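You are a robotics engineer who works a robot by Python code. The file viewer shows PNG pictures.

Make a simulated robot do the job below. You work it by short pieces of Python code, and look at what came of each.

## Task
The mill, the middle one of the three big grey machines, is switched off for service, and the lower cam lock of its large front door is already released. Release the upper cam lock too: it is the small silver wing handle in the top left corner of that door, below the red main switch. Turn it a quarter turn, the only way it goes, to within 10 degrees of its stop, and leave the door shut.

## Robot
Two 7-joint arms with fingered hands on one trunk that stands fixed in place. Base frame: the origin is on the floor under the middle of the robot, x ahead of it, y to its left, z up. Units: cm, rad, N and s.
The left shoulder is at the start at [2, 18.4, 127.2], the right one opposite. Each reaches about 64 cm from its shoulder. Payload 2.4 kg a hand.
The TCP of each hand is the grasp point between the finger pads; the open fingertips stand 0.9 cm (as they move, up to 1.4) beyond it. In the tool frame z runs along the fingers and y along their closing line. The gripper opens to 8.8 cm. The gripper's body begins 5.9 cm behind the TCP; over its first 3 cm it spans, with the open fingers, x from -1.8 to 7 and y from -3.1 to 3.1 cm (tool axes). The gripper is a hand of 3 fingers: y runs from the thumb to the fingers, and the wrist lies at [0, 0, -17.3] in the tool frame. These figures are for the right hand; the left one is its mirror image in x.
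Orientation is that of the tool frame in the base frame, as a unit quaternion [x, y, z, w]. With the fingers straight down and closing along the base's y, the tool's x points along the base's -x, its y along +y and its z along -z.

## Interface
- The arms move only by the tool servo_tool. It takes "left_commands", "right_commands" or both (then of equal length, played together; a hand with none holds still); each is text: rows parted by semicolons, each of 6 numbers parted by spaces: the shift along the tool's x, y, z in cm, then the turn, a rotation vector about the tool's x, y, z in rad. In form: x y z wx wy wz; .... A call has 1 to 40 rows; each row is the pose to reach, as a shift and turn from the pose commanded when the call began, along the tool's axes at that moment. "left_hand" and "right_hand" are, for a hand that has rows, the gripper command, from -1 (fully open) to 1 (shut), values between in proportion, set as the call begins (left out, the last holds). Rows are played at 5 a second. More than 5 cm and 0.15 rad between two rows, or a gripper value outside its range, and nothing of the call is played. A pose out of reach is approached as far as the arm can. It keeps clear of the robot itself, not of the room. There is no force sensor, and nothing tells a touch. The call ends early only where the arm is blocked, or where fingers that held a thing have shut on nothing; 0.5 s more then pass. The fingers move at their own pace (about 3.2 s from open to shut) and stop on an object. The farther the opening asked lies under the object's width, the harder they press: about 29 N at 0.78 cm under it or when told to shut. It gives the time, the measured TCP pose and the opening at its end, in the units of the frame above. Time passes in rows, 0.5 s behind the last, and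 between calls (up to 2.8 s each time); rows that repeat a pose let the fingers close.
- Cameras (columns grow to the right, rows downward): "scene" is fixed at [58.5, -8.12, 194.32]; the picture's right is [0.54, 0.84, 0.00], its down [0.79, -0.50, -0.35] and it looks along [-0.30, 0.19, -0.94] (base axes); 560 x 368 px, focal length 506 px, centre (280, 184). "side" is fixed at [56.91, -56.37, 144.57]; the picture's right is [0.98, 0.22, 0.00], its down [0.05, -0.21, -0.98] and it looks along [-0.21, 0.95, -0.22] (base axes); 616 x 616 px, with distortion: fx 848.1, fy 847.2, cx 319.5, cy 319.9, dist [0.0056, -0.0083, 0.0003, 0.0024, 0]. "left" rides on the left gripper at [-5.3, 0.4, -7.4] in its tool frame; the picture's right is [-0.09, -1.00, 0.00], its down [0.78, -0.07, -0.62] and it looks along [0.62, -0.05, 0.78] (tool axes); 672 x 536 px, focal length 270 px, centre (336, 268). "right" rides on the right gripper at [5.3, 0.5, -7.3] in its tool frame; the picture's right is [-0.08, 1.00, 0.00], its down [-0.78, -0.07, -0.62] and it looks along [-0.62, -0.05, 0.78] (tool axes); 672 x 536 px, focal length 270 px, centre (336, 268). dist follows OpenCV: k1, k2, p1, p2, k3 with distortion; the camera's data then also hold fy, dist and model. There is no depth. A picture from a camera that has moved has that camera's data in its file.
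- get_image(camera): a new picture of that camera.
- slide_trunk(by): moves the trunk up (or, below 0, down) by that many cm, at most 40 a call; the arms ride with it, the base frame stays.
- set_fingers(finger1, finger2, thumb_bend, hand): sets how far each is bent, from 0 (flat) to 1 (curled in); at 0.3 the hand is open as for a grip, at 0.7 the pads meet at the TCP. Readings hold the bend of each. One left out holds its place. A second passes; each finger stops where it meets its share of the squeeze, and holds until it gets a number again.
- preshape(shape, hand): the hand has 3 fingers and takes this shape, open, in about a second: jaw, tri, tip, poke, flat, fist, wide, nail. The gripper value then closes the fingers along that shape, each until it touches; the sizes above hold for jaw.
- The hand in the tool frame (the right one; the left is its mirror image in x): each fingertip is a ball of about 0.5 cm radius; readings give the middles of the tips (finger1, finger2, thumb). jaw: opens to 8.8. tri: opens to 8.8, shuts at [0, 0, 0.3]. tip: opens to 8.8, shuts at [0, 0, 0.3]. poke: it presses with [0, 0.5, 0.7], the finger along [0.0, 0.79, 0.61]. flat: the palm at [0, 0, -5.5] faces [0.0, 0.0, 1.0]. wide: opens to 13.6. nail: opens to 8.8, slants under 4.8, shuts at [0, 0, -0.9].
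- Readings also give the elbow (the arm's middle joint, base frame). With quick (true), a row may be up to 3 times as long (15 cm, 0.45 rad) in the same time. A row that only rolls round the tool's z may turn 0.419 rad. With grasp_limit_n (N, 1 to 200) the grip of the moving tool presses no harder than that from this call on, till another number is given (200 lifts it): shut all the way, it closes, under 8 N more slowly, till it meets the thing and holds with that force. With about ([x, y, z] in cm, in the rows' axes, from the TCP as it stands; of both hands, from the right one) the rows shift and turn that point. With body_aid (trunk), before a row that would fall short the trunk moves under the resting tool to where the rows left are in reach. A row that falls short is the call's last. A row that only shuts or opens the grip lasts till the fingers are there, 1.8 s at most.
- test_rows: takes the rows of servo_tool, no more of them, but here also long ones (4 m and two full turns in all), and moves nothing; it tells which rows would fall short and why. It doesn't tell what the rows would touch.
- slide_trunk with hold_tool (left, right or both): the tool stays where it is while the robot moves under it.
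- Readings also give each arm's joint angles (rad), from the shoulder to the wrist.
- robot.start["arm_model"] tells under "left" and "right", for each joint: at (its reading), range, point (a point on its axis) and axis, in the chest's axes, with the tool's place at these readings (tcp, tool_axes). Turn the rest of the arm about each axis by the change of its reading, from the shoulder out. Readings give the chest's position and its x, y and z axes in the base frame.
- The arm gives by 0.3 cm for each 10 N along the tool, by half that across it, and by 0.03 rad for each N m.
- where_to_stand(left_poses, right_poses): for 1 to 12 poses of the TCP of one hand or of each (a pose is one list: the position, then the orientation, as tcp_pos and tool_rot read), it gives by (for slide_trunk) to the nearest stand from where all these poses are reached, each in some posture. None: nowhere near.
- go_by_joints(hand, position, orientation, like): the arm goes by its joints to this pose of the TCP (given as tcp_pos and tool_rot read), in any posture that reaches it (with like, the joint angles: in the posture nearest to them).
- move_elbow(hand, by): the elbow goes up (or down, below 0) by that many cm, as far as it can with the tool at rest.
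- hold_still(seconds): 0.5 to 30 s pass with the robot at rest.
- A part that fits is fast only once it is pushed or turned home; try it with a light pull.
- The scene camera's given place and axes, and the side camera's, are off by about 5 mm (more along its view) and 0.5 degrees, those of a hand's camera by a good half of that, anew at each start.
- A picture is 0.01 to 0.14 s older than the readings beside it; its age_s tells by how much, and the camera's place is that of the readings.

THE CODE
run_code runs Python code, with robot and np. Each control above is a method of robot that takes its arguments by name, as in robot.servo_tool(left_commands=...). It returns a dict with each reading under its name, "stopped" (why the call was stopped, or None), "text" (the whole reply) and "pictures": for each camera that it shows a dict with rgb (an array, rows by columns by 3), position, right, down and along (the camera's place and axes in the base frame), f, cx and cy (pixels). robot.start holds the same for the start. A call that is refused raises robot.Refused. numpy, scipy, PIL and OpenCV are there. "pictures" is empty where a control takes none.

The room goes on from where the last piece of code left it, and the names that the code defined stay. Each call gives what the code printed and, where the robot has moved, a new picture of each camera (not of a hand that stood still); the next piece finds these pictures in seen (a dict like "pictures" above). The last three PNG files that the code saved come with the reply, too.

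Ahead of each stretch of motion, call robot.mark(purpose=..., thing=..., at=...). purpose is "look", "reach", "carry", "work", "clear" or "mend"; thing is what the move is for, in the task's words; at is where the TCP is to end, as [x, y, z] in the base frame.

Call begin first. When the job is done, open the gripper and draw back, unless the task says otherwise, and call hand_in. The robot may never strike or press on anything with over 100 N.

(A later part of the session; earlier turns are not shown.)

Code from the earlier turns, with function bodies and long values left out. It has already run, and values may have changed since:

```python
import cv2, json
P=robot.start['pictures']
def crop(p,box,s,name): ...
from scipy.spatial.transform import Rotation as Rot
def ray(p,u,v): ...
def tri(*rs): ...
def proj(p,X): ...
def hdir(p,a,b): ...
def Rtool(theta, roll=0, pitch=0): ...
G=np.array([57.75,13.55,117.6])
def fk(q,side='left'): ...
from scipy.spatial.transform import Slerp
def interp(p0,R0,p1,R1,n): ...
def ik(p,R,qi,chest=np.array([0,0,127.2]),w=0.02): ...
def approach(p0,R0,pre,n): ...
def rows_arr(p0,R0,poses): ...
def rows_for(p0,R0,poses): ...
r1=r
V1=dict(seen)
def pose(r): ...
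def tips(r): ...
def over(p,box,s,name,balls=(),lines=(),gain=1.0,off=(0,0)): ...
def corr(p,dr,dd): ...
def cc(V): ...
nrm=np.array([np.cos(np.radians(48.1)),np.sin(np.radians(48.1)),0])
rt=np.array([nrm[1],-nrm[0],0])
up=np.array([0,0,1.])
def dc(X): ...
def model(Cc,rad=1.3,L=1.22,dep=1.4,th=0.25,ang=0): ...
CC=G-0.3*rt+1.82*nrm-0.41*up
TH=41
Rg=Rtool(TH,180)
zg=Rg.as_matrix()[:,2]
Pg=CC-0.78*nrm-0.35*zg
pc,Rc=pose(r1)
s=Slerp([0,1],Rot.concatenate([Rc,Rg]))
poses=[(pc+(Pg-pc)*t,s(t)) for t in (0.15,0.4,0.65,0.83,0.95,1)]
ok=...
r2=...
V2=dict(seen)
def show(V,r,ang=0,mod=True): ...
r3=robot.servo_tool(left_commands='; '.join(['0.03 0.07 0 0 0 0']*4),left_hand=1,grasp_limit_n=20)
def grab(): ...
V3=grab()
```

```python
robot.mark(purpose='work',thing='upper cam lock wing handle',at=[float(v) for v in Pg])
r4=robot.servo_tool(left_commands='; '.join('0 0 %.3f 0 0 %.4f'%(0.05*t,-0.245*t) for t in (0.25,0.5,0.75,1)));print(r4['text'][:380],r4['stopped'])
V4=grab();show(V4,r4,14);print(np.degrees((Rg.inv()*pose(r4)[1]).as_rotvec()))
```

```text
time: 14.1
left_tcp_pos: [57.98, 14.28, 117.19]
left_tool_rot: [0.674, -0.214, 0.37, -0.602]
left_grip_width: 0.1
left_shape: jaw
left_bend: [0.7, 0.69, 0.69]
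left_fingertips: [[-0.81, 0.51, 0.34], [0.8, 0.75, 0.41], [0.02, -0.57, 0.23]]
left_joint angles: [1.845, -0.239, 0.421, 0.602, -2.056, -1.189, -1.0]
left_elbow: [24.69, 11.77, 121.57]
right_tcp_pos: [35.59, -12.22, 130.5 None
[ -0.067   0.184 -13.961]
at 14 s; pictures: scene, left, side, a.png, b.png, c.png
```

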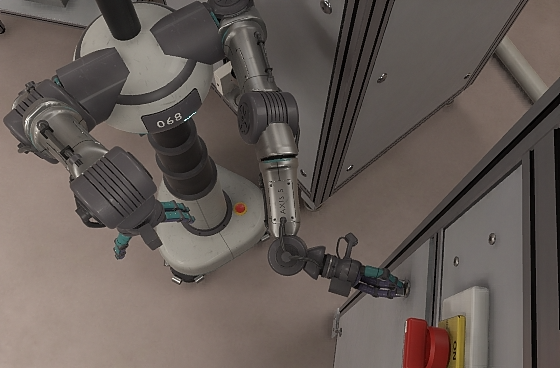

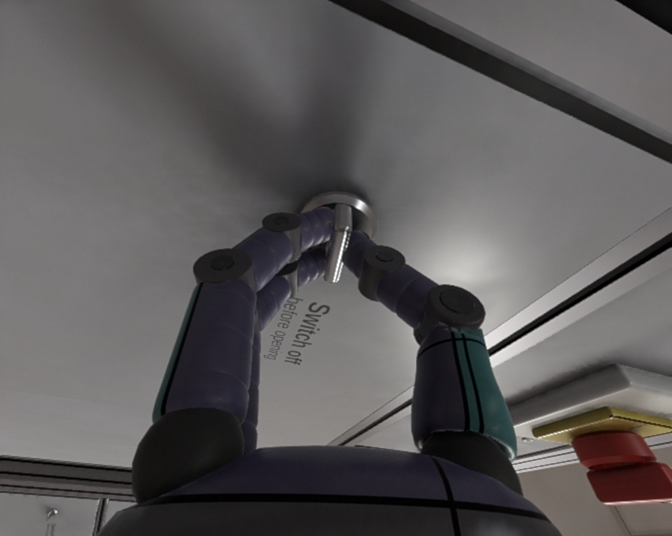

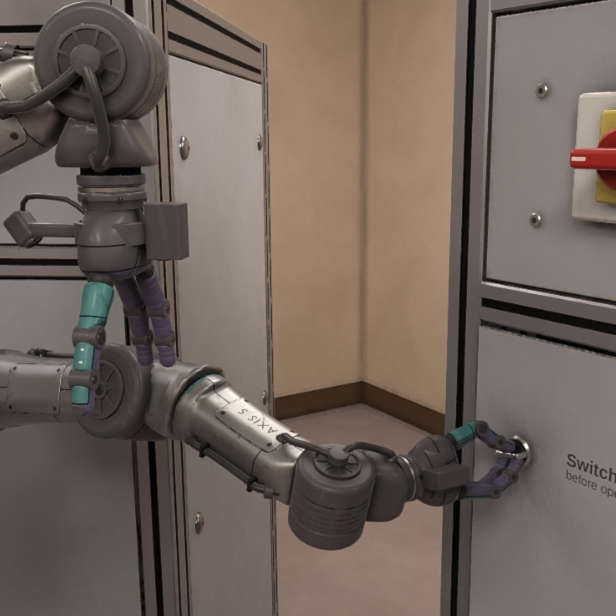

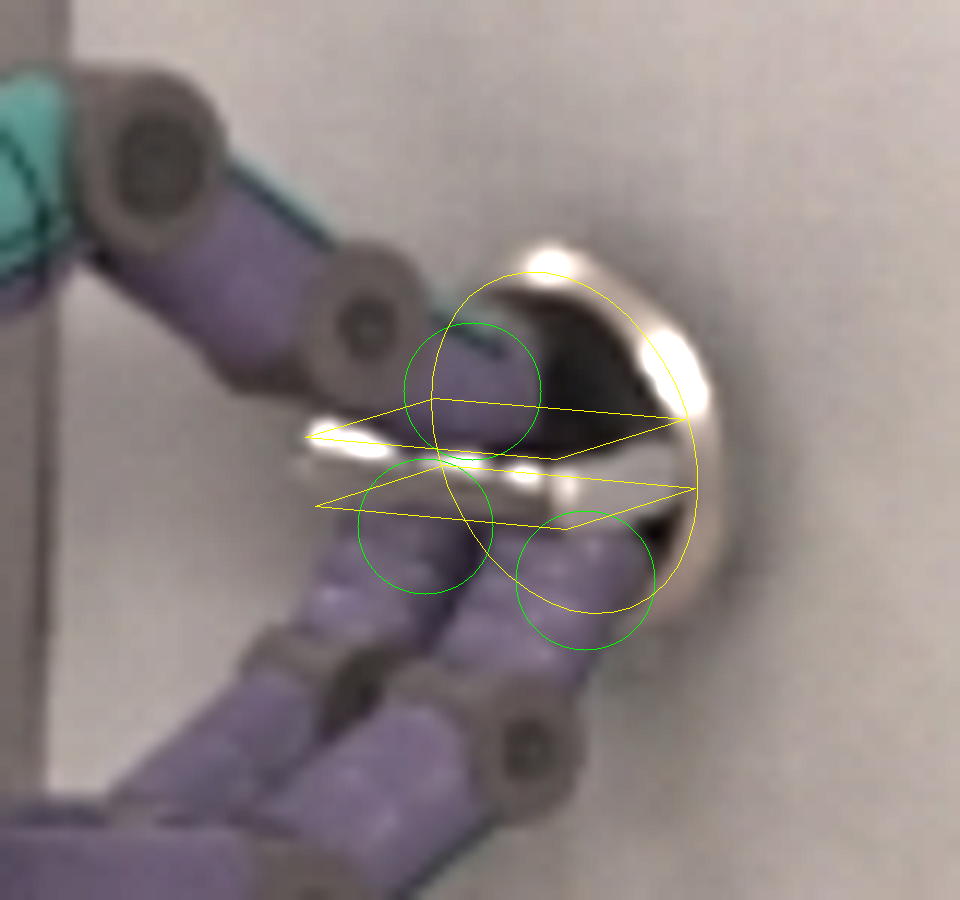

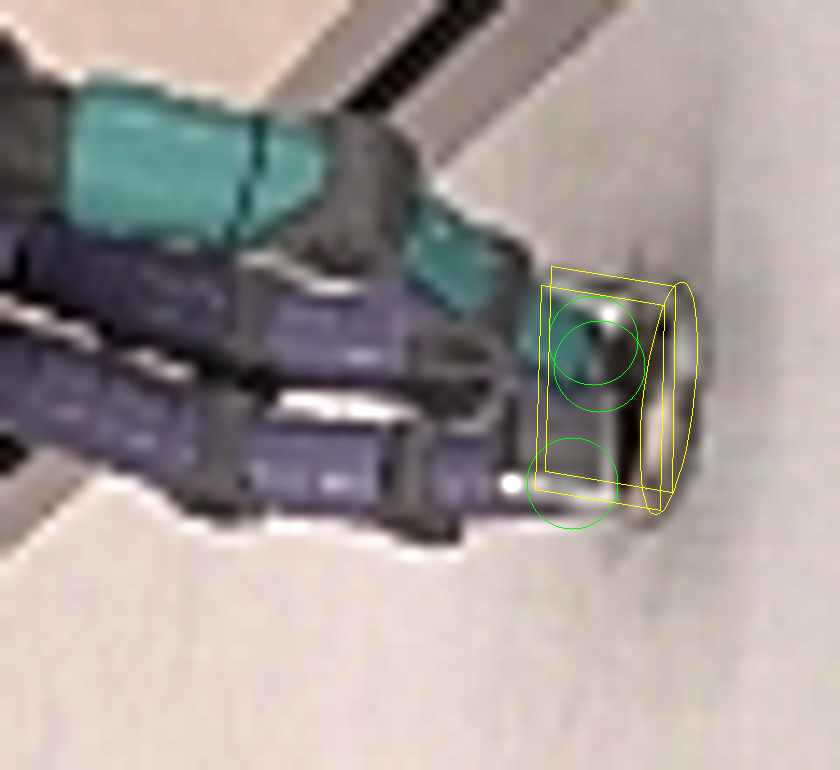

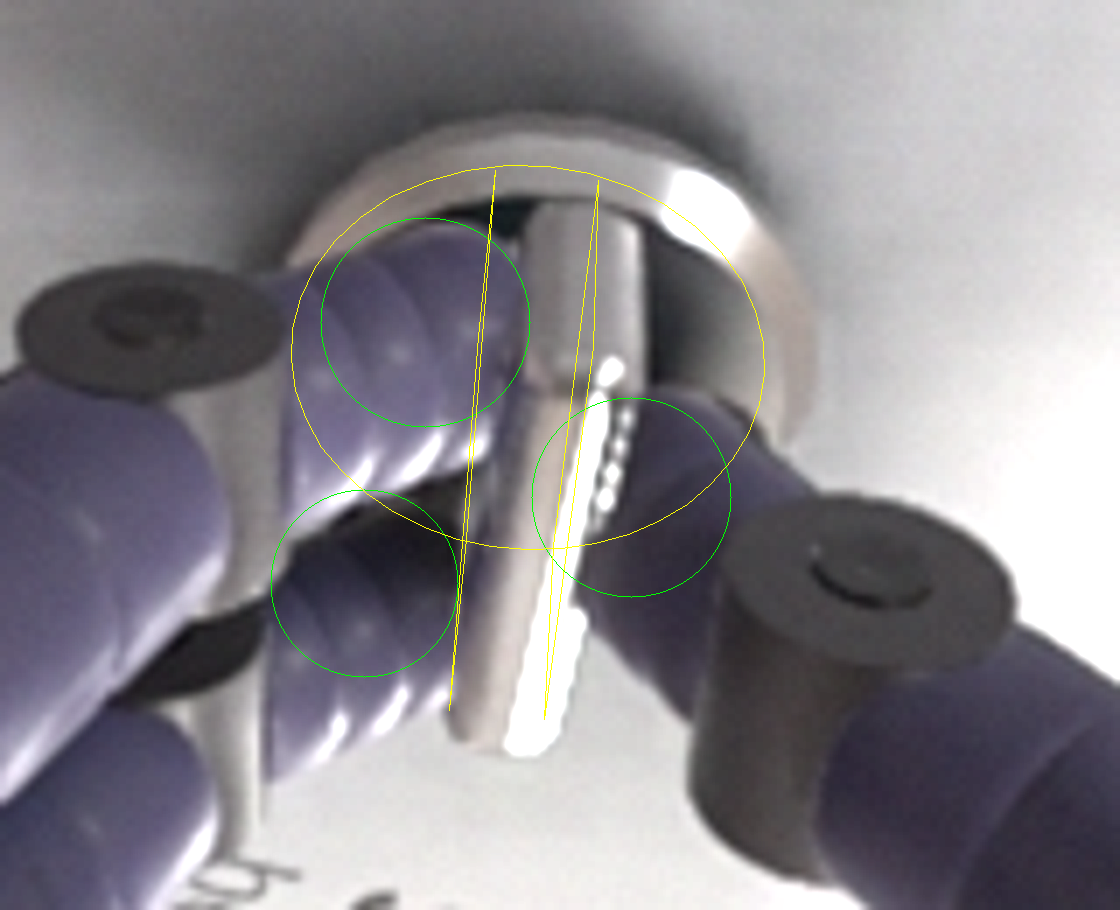

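```python
def shift(a,b,box):
    g=lambda p:cv2.GaussianBlur(cv2.cvtColor(p['rgb'],cv2.COLOR_RGB2GRAY).astype(np.float32),(0,0),1)[box[1]:box[3],box[0]:box[2]]
    W=np.eye(2,3,dtype=np.float32)
    try:
        c,W=cv2.findTransformECC(g(a),g(b),W,cv2.MOTION_TRANSLATION,(3,100,1e-6),None,1);return np.round(W[:,2],2)
    except Exception as e: return None
BX={'side':{'screwU':(527,75,557,105),'switch':(560,135,600,180),'text':(560,445,614,500),'doorTL':(470,310,500,340),'wall':(345,365,385,405),'leftscrew':(172,130,198,165)},
    'scene':{'screwU':(480,227,504,251),'switch':(395,308,445,345),'foot':(295,190,325,220),'estop':(228,197,253,222)}}
def shifts(V):
    for c in BX: print(c,{k:shift(P[c],V[c],b) for k,b in BX[c].items()})
for V in (V1,V2,V3,V4): shifts(V);print()
print(V4['side']['position'],V4['side']['along'])
```

```text
side {'screwU': array([0.01, 0.15], dtype=float32), 'switch': array([ 0.02, -0.06], dtype=float32), 'text': array([-0.,  0.], dtype=float32), 'doorTL': array([-0.12, -0.14], dtype=float32), 'wall': array([0.01, 0.  ], dtype=float32), 'leftscrew': array([0., 0.], dtype=float32)}
scene {'screwU': array([-0.01,  0.07], dtype=float32), 'switch': array([-0.  ,  0.03], dtype=float32), 'foot': array([-0.03, -0.05], dtype=float32), 'estop': array([-5.52,  0.46], dtype=float32)}

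side {'screwU': array([0.01, 0.11], dtype=float32), 'switch': array([ 0.  , -0.03], dtype=float32), 'text': array([-0.03,  0.01], dtype=float32), 'doorTL': array([-0.08, -0.13], dtype=float32), 'wall': array([-0.02, -0.  ], dtype=float32), 'leftscrew': array([-0.01,  0.01], dtype=float32)}
scene {'screwU': array([-0.03,  0.06], dtype=float32), 'switch': array([0.02, 0.05], dtype=float32), 'foot': array([1.86, 1.45], dtype=float32), 'estop': array([-0.04, -0.02], dtype=float32)}

side {'screwU': array([0.01, 0.15], dtype=float32), 'switch': array([ 0.02, -0.05], dtype=float32), 'text': array([-0.89,  0.35], dtype=float32), 'doorTL': array([-0.43, -0.06], dtype=float32), 'wall': array([0.  , 0.01], dtype=float32), 'leftscrew': array([0.02, 0.01], dtype=float32)}
scene {'screwU': array([-0.  ,  0.05], dtype=float32), 'switch': array([-0.09,  0.05], dtype=float32), 'foot': array([1.33, 0.89], dtype=float32), 'estop': array([-0.03,  0.02], dtype=float32)}

side {'screwU': array([0.01, 0.14], dtype=float32), 'switch': array([ 0.03, -0.05], dtype=float32), 'text': array([-1.46,  0.48], dtype=float32), 'doorTL': array([-0.98, -0.18], dtype=float32), 'wall': array([-0.  ,  0.01], dtype=float32), 'leftscrew': array([0., 0.], dtype=float32)}
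scene {'screwU': array([-0.  ,  0.06], dtype=float32), 'switch': array([-0.09,  0.08], dtype=float32), 'foot': array([1.12, 0.72], dtype=float32), 'estop': array([-0.06,  0.01], dtype=float32)}

[ 56.91 -56.37 144.57] [-0.211  0.953 -0.217]
at 14 s; pictures: none, as the robot has not moved
```

```python
robot.mark(purpose='work',thing='upper cam lock wing handle',at=[float(v) for v in Pg+0.25*nrm])
d=pose(r4)[1].inv().apply(0.25*nrm)
n=14;w=np.minimum(1,np.minimum(np.arange(1,n+1)/2.0,np.arange(n,0,-1)/3.0));ts=np.cumsum(w)/w.sum()
r5=robot.servo_tool(left_commands='; '.join('%.3f %.3f %.3f 0 0 %.4f'%(*(d*min(1,1.5*t)),-np.radians(79)*t) for t in ts));print(r5['text'][:380],r5['stopped'])
V5=grab();show(V5,r5,90);print(np.degrees((Rg.inv()*pose(r5)[1]).as_rotvec()));shifts(V5)
```

```text
time: 17.3
left_tcp_pos: [58.14, 14.45, 117.31]
left_tool_rot: [0.656, 0.26, 0.671, -0.23]
left_grip_width: 0.09
left_shape: jaw
left_bend: [0.7, 0.69, 0.69]
left_fingertips: [[-0.83, 0.5, 0.38], [0.8, 0.75, 0.41], [0.02, -0.57, 0.23]]
left_joint angles: [1.817, -0.197, 0.552, 0.595, -2.194, -1.213, 0.353]
left_elbow: [25.04, 12.42, 121.14]
right_tcp_pos: [35.55, -12.25, 130.59 None
[ -0.142   0.595 -92.701]
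side {'screwU': array([0.01, 0.11], dtype=float32), 'switch': array([ 0.  , -0.04], dtype=float32), 'text': array([-0.02,  0.  ], dtype=float32), 'doorTL': array([-0.08, -0.11], dtype=float32), 'wall': array([-0.  ,  0.01], dtype=float32), 'leftscrew': array([-0.  ,  0.01], dtype=float32)}
scene {'screwU': array([-0.02,  0.04], dtype=float32), 'switch': array([0.01, 0.06], dtype=float32), 'foot': array([6.26, 7.01], dtype=float32), 'estop': array([-0.05,  0.03], dtype=float32)}
at 17 s; pictures: scene, left, side, a.png, b.png, c.png
```

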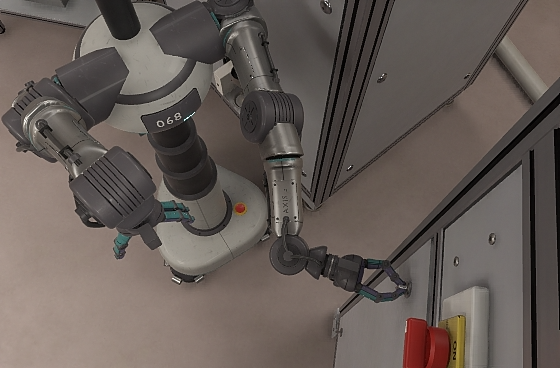

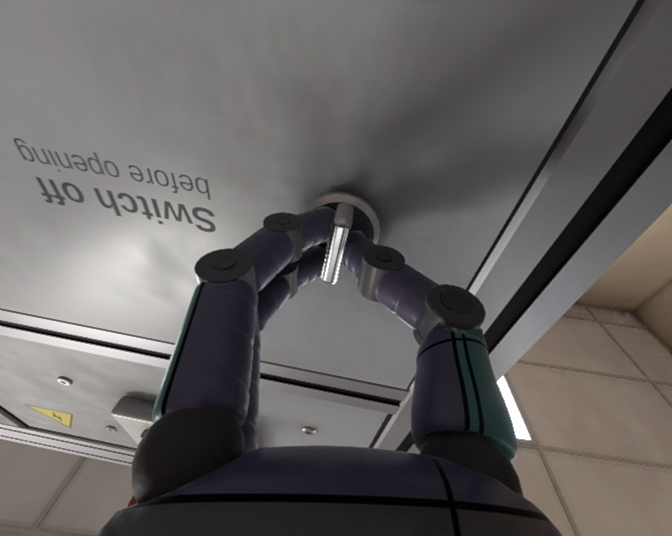

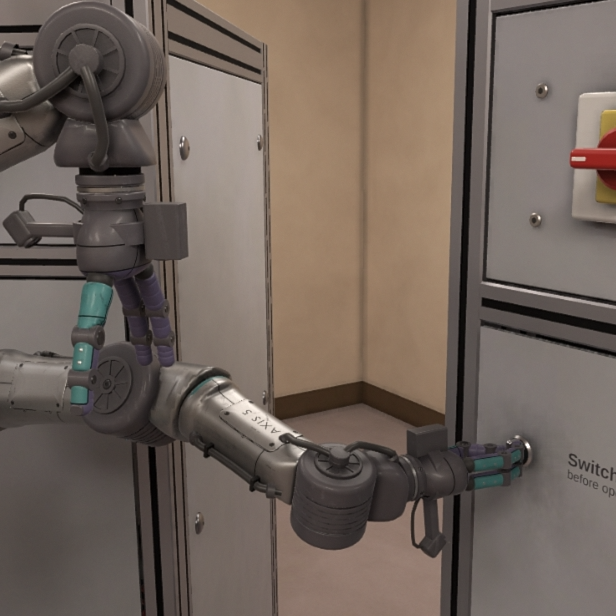

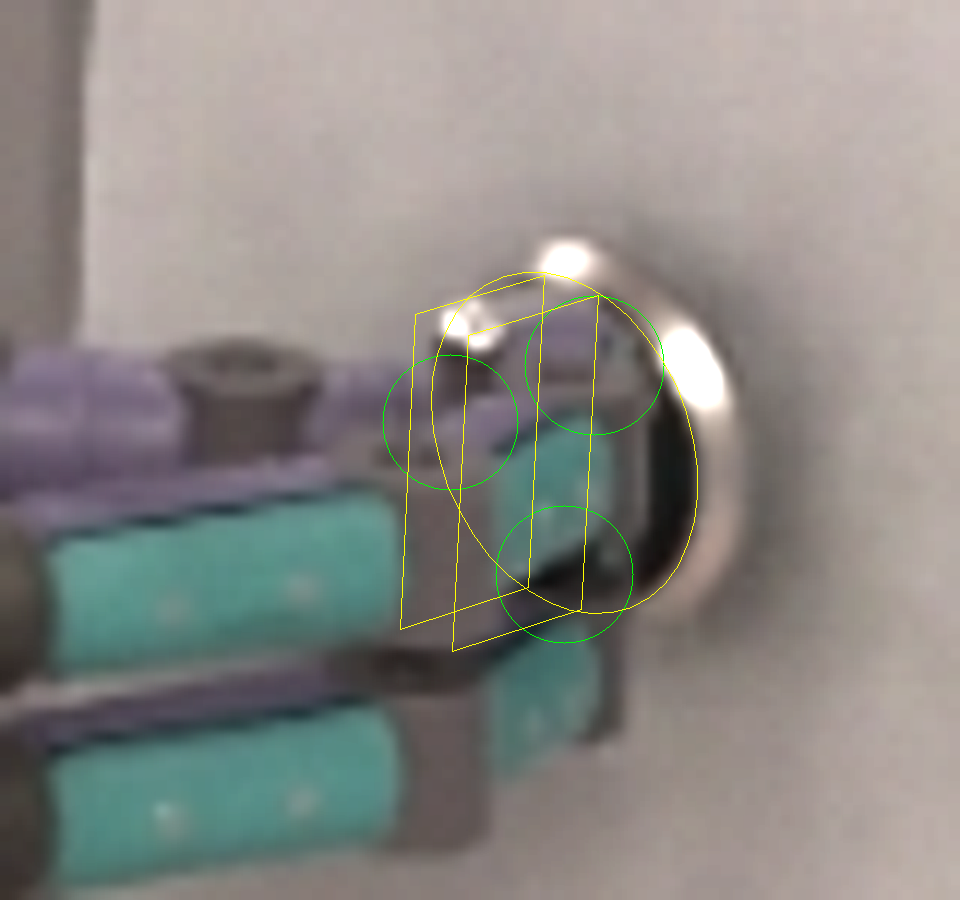

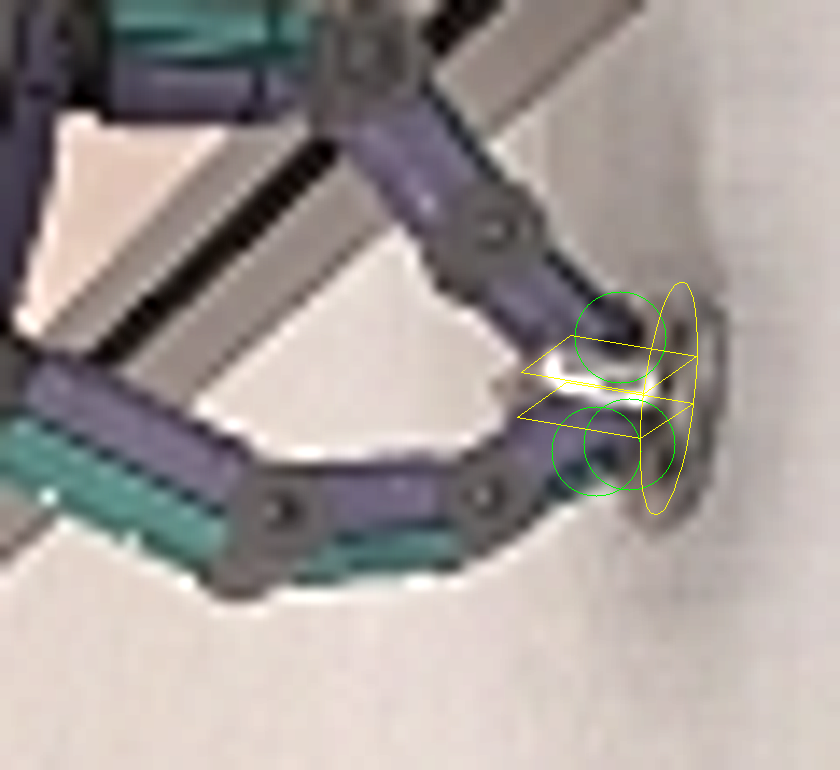

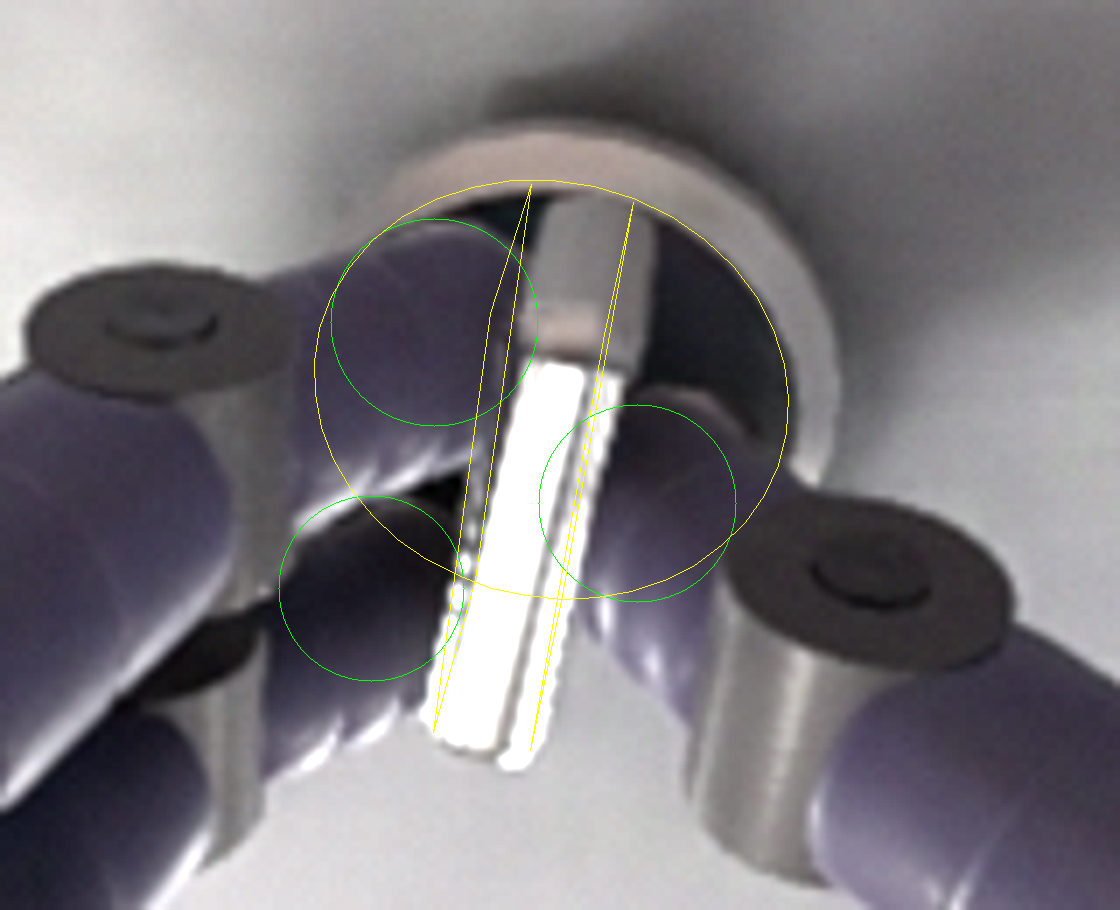

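```python
r6=robot.servo_tool(left_commands='; '.join('0 0 0 0 0 %.4f'%(-np.radians(7)*t) for t in (0.4,0.75,1)));print(r6['text'][:380],r6['stopped'])
V6=grab();show(V6,r6,90);print(np.degrees((Rg.inv()*pose(r6)[1]).as_rotvec()));shifts(V6)
```

```text
time: 18.4
left_tcp_pos: [58.12, 14.42, 117.28]
left_tool_rot: [0.638, 0.3, 0.684, -0.19]
left_grip_width: 0.1
left_shape: jaw
left_bend: [0.7, 0.68, 0.69]
left_fingertips: [[-0.83, 0.5, 0.38], [0.8, 0.75, 0.41], [0.02, -0.57, 0.23]]
left_joint angles: [1.812, -0.201, 0.557, 0.588, -2.199, -1.216, 0.473]
left_elbow: [24.95, 12.01, 120.9]
right_tcp_pos: [35.56, -12.24, 130.59]
r None
[  0.036   0.559 -99.66 ]
side {'screwU': array([0.03, 0.13], dtype=float32), 'switch': array([ 0.01, -0.04], dtype=float32), 'text': array([-0.03,  0.  ], dtype=float32), 'doorTL': array([-0.11, -0.12], dtype=float32), 'wall': array([-0.01,  0.  ], dtype=float32), 'leftscrew': array([0.01, 0.01], dtype=float32)}
scene {'screwU': array([-0.03,  0.05], dtype=float32), 'switch': array([-0.02,  0.08], dtype=float32), 'foot': array([6.13, 6.99], dtype=float32), 'estop': array([-0.03,  0.02], dtype=float32)}
at 18 s; pictures: scene, left, side, a.png, b.png, c.png
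```

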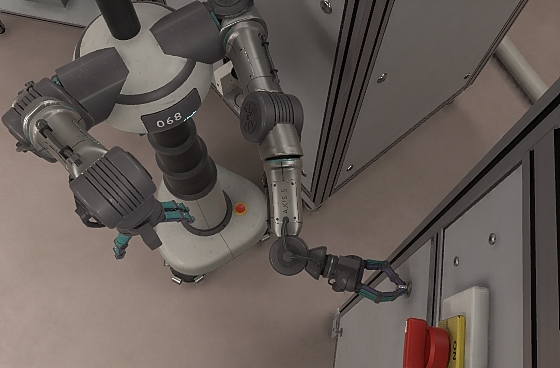

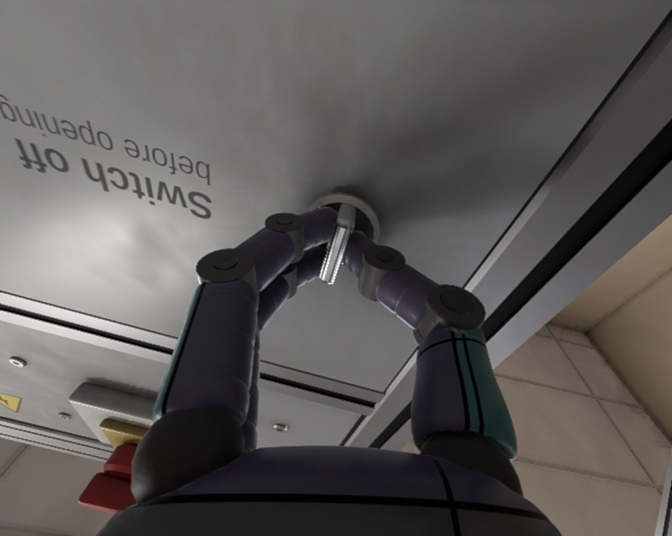

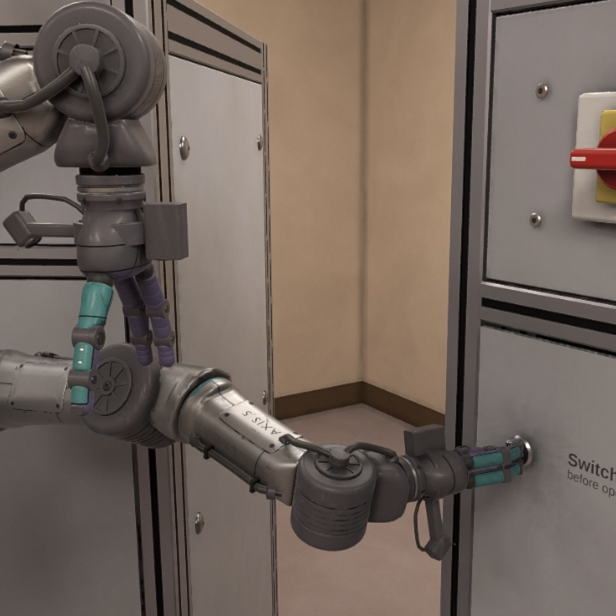

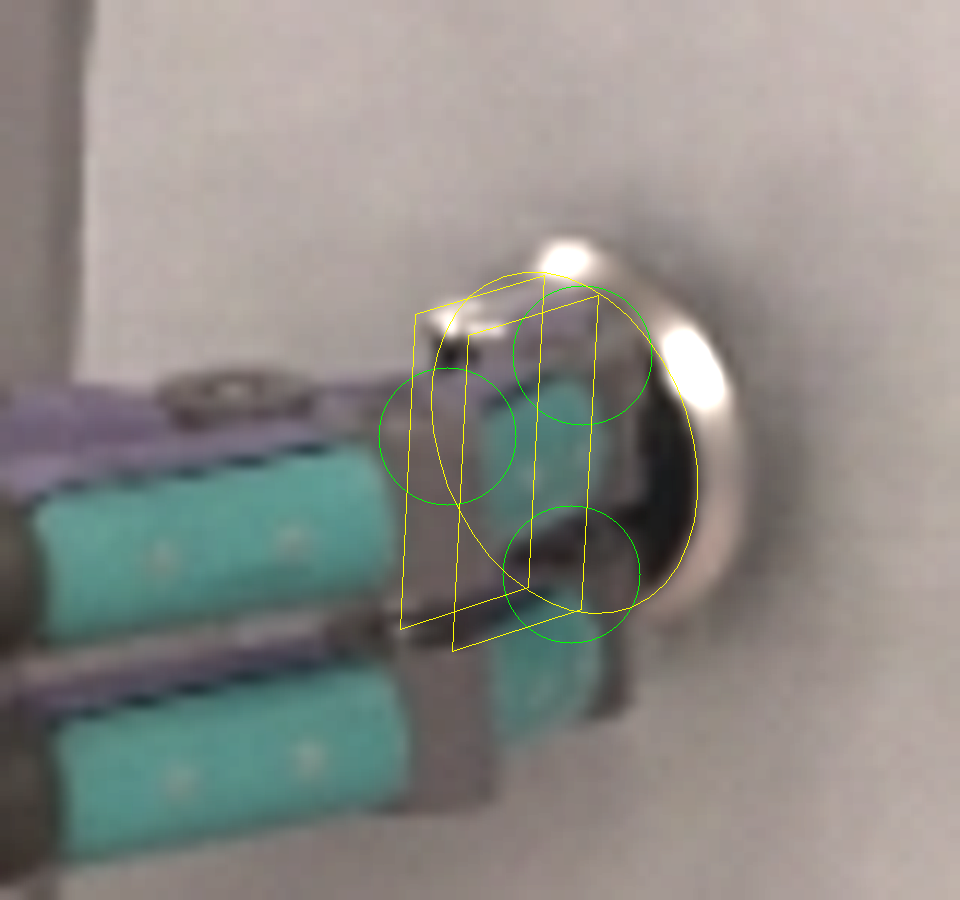

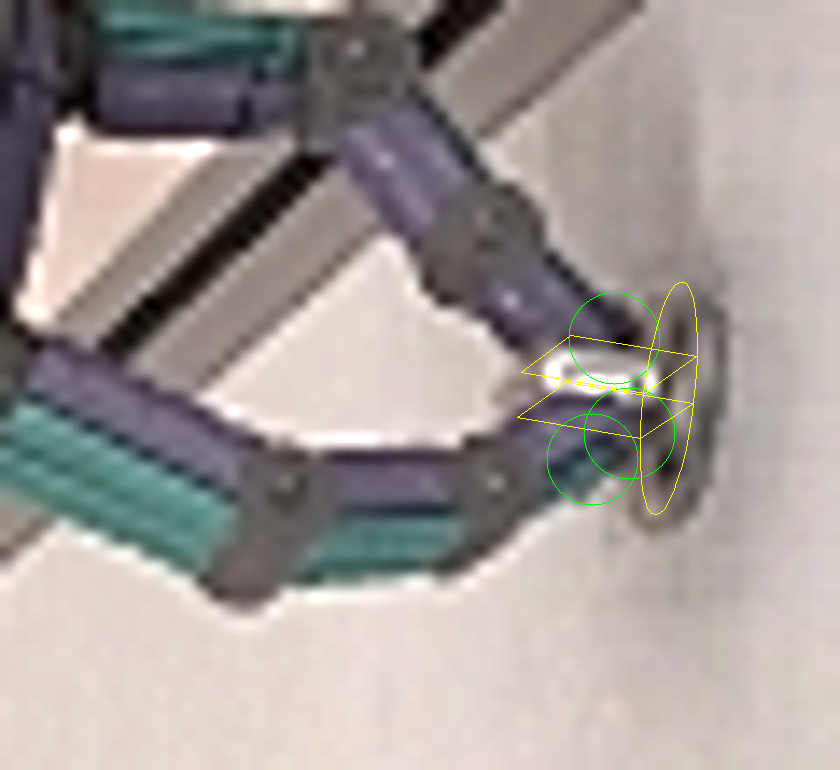

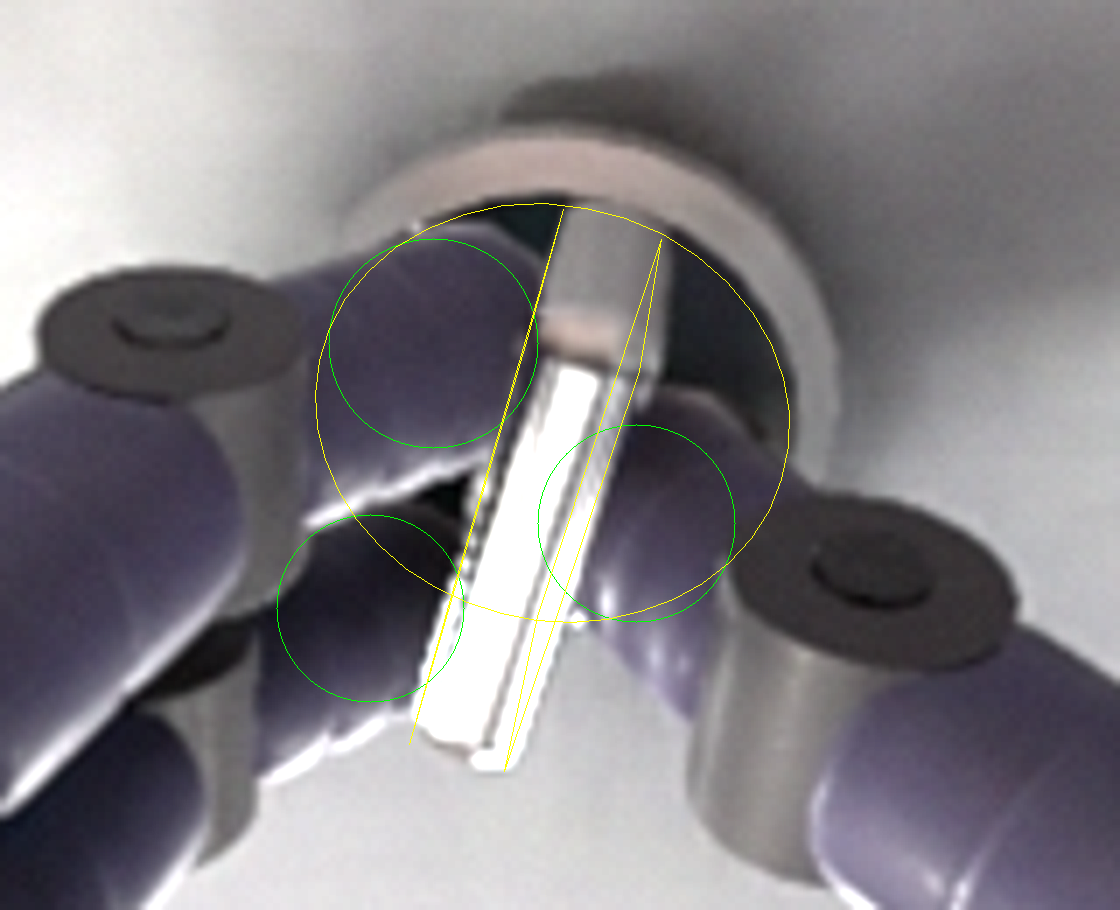

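```python
p6,R6=pose(r6);Pb=p6-9*R6.as_matrix()[:,2]
robot.mark(purpose='clear',thing='upper cam lock wing handle',at=[float(v) for v in Pb])
r7=robot.servo_tool(left_commands='0 0 0 0 0 0',left_hand=0.5);print(r7['text'][:380],r7['stopped'])
V7=grab();show(V7,r7,90);shifts(V7)
```

```text
time: 20.2
left_tcp_pos: [58.05, 14.55, 117.32]
left_tool_rot: [0.637, 0.301, 0.684, -0.188]
left_grip_width: 2.43
left_shape: jaw
left_bend: [0.6, 0.6, 0.59]
left_fingertips: [[-0.8, 1.66, 0.36], [0.76, 1.77, 0.25], [-0.02, -1.83, 0.16]]
left_joint angles: [1.817, -0.195, 0.557, 0.595, -2.199, -1.216, 0.476]
left_elbow: [25.25, 12.31, 121.25]
right_tcp_pos: [35.55, -12.2, 130. None
side {'screwU': array([0.02, 0.11], dtype=float32), 'switch': array([ 0.02, -0.03], dtype=float32), 'text': array([-0.01,  0.01], dtype=float32), 'doorTL': array([-0.1 , -0.14], dtype=float32), 'wall': array([0.  , 0.01], dtype=float32), 'leftscrew': array([0.  , 0.01], dtype=float32)}
scene {'screwU': array([-0.02,  0.05], dtype=float32), 'switch': array([0.02, 0.09], dtype=float32), 'foot': array([6.39, 7.16], dtype=float32), 'estop': array([-0.03,  0.01], dtype=float32)}
at 20 s; pictures: scene, left, side, a.png, b.png, c.png
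```

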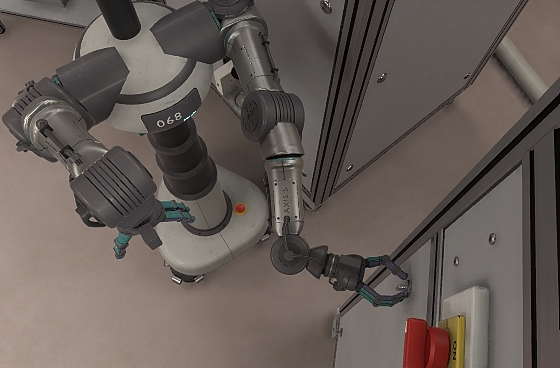

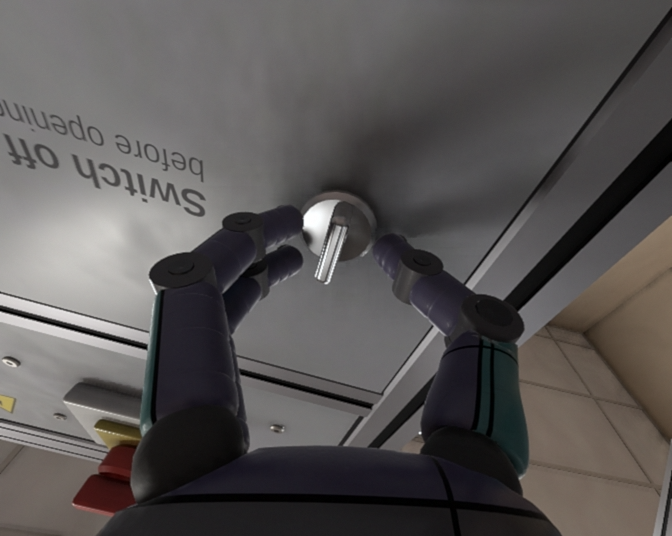

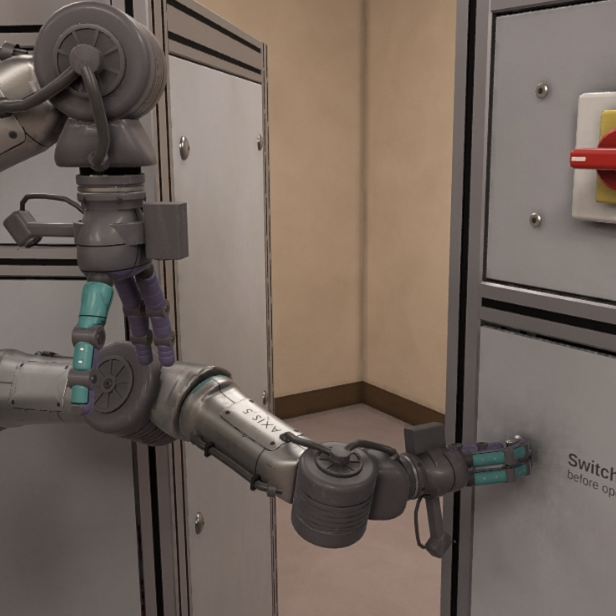

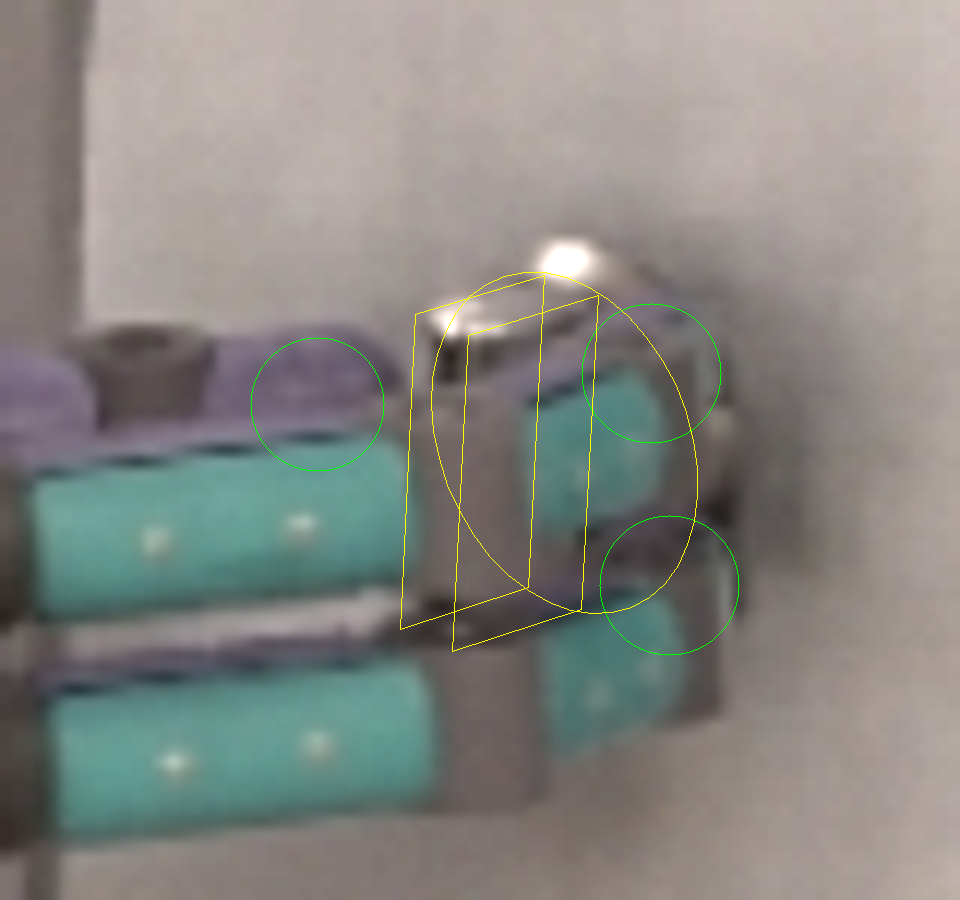

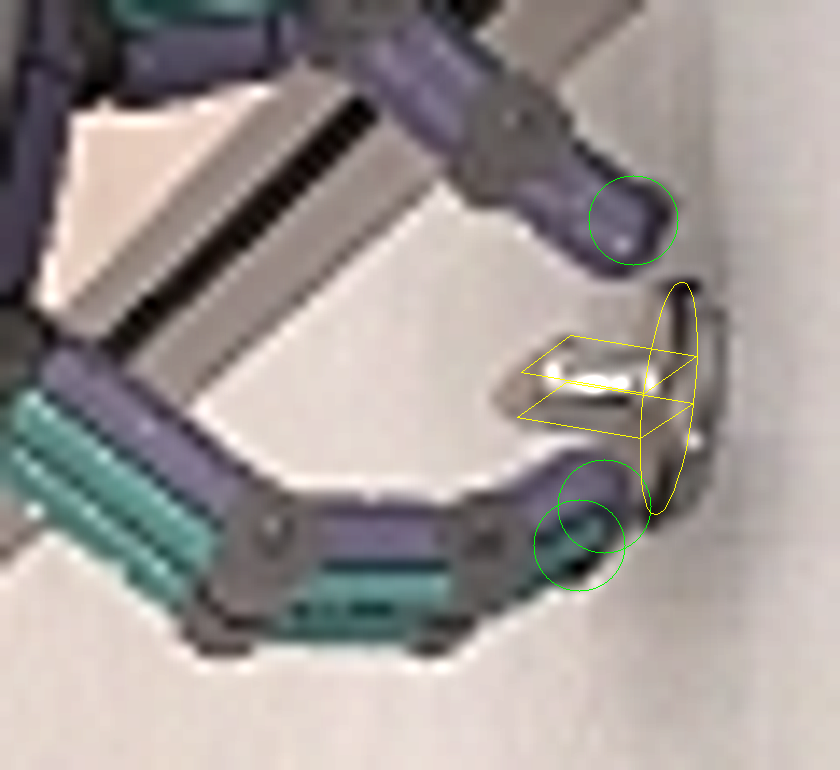

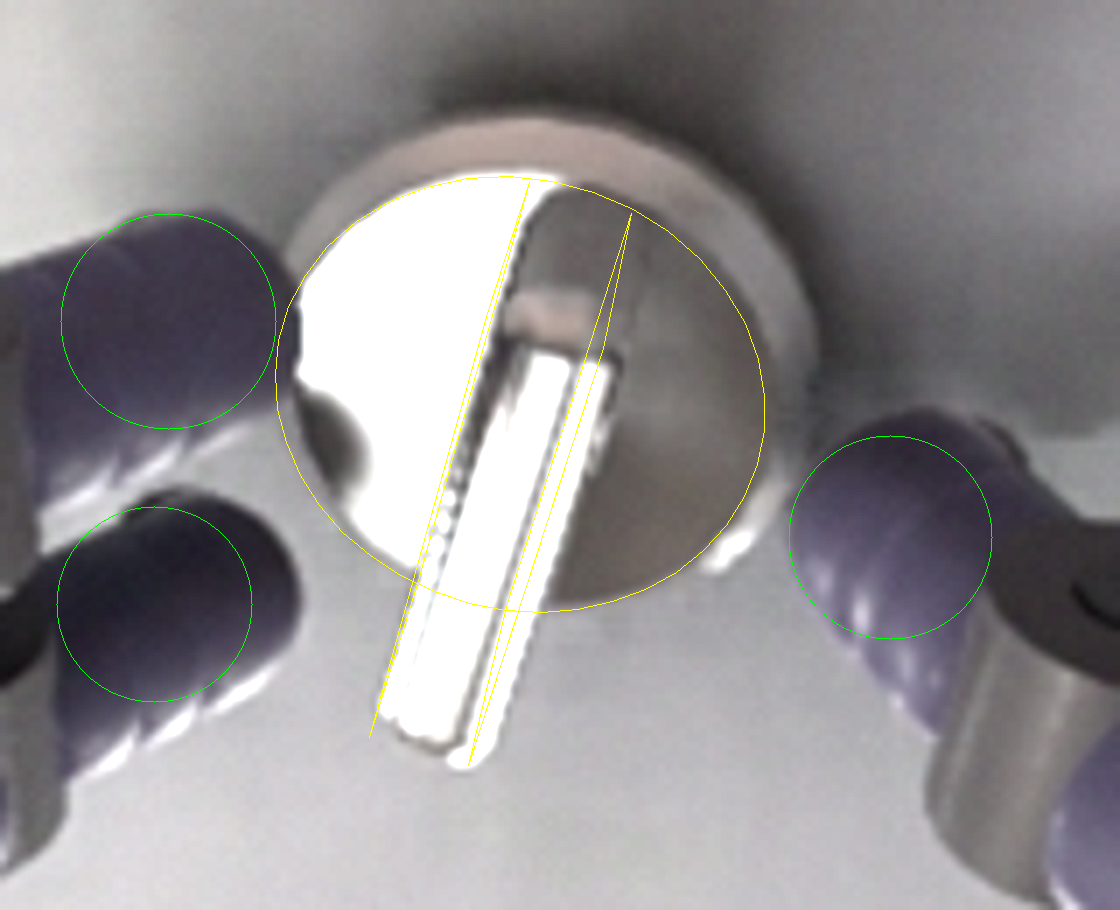

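```python
p7,R7=pose(r7);zb=R7.as_matrix()[:,2]
Pb=p7+np.array([-11,-5,0]);Pm=p7-6*zb
poses=[((1-t)**2*p7+2*t*(1-t)*Pm+t*t*Pb,R7) for t in (0.1,0.22,0.36,0.5,0.63,0.75,0.85,0.93,0.98,1)]
cmd=rows_for(p7,R7,poses);t=robot.test_rows(left_commands=cmd);print(t['text'])
if 'every row is in reach' in t['text']:
    robot.mark(purpose='clear',thing='upper cam lock wing handle',at=[float(v) for v in Pb])
    r8=robot.servo_tool(left_commands=cmd,left_hand=-1);print(r8['text'][:380],r8['stopped'])
    V8=grab();shifts(V8);C=cc(V8);M=model(CC,1.25,1.2,1.35,0.25,90)
    over(C['side'],(470,415,550,490),12,'a.png',[],M,gain=1.5)
    u,v=proj(C['left'],CC).astype(int);over(C['left'],(u-50,v-45,u+50,v+55),9,'c.png',[],M,gain=1.5)
```

```text
every row is in reach
left fingertips at the last pose, as now bent (base frame): [[48.5, 8.4, 116.8], [48.4, 8.6, 118.4], [46.1, 11.0, 117.0]]
time: 22.5
left_tcp_pos: [46.98, 9.69, 117.55]
left_tool_rot: [0.637, 0.301, 0.684, -0.188]
left_grip_width: 8.84
left_shape: jaw
left_bend: [0.3, 0.29, 0.3]
left_fingertips: [[-0.73, 4.9, 0.44], [0.83, 4.99, 0.44], [-0.02, -5.01, 0.3]]
left_joint angles: [2.183, -0.157, 0.703, 1.471, -2.129, -1.67, 0.846]
left_elbow: [22.33, 13.13, 129.57]
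right_tcp_pos: [35.55, -12.18, 130.6] None
side {'screwU': array([0.  , 0.11], dtype=float32), 'switch': array([ 0.01, -0.03], dtype=float32), 'text': array([-0.01,  0.01], dtype=float32), 'doorTL': array([-0.06, -0.14], dtype=float32), 'wall': array([-0.02, -0.  ], dtype=float32), 'leftscrew': array([-0.,  0.], dtype=float32)}
scene {'screwU': array([-0.02,  0.04], dtype=float32), 'switch': array([-0.03,  0.03], dtype=float32), 'foot': array([-0.23, -0.92], dtype=float32), 'estop': None}
at 23 s; pictures: scene, left, side, a.png, c.png
```

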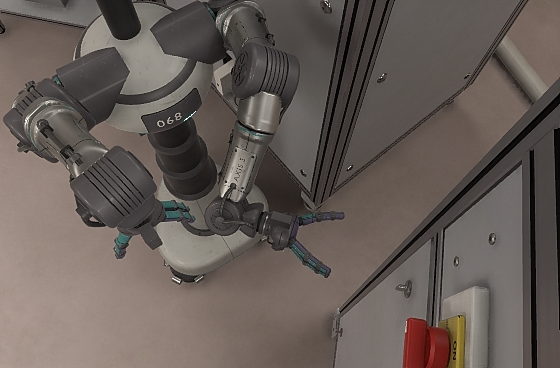

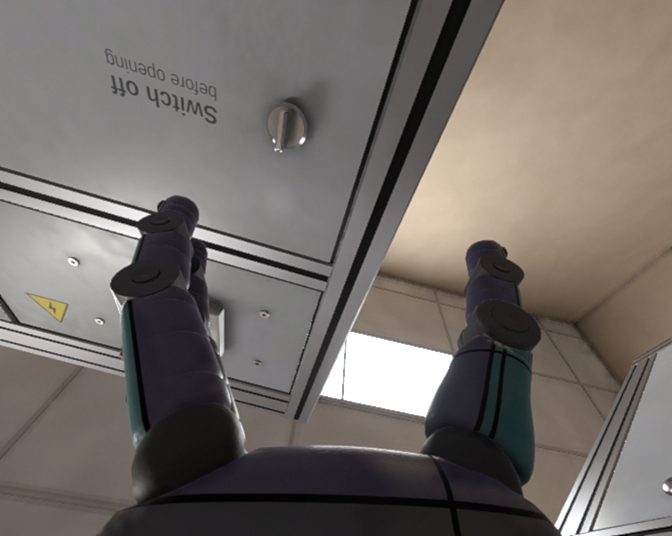

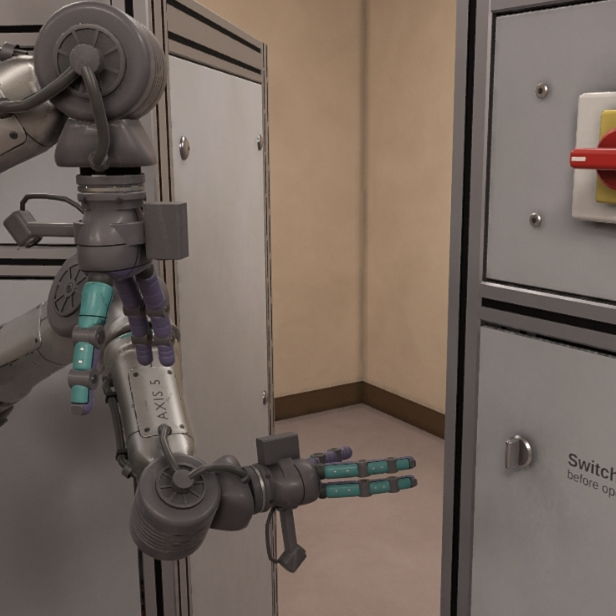

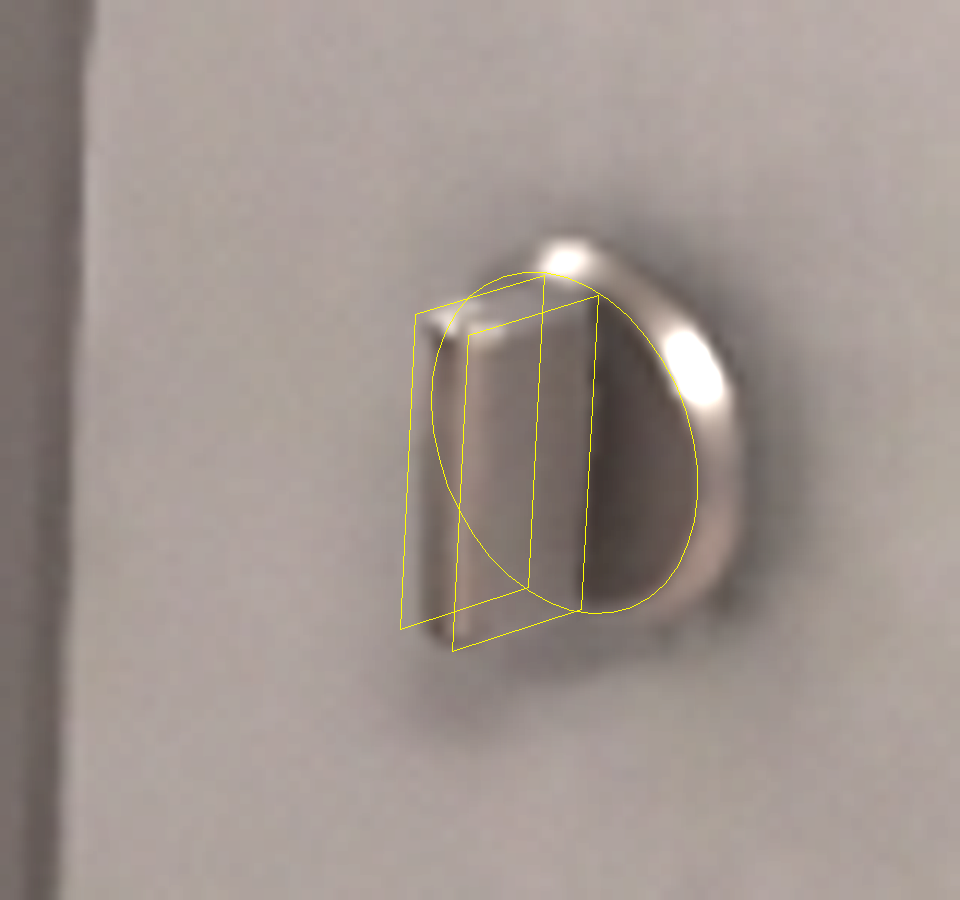

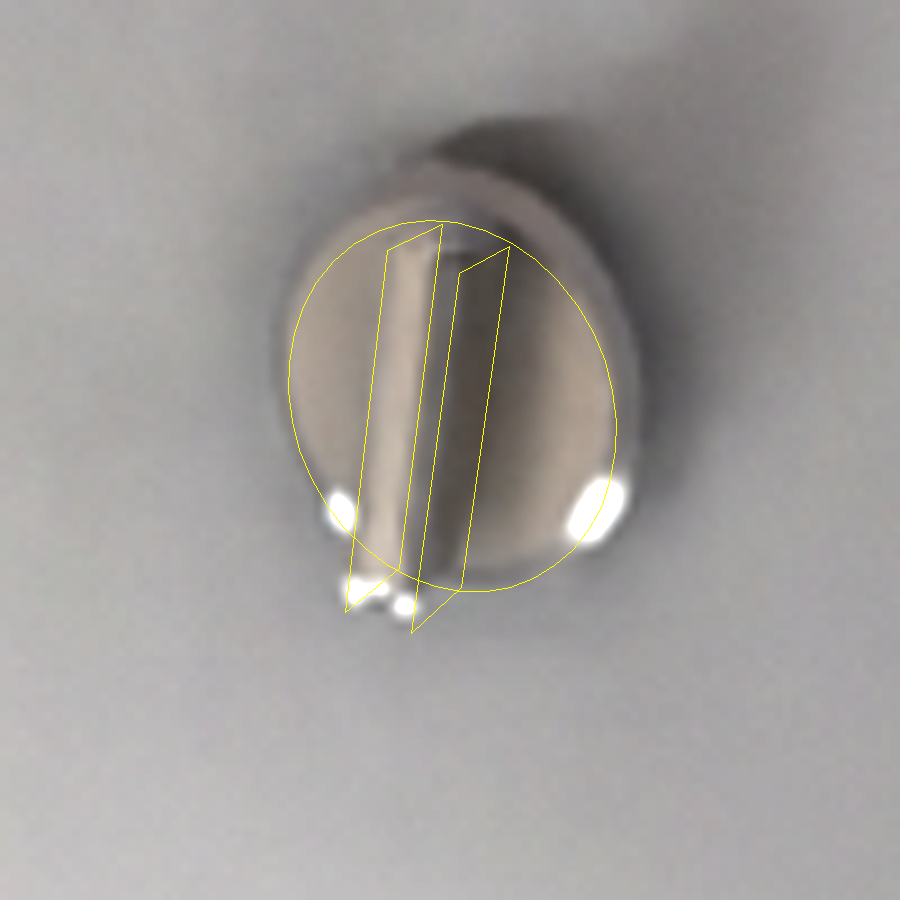

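Request:
hand_in()

```text
Handed in.
```

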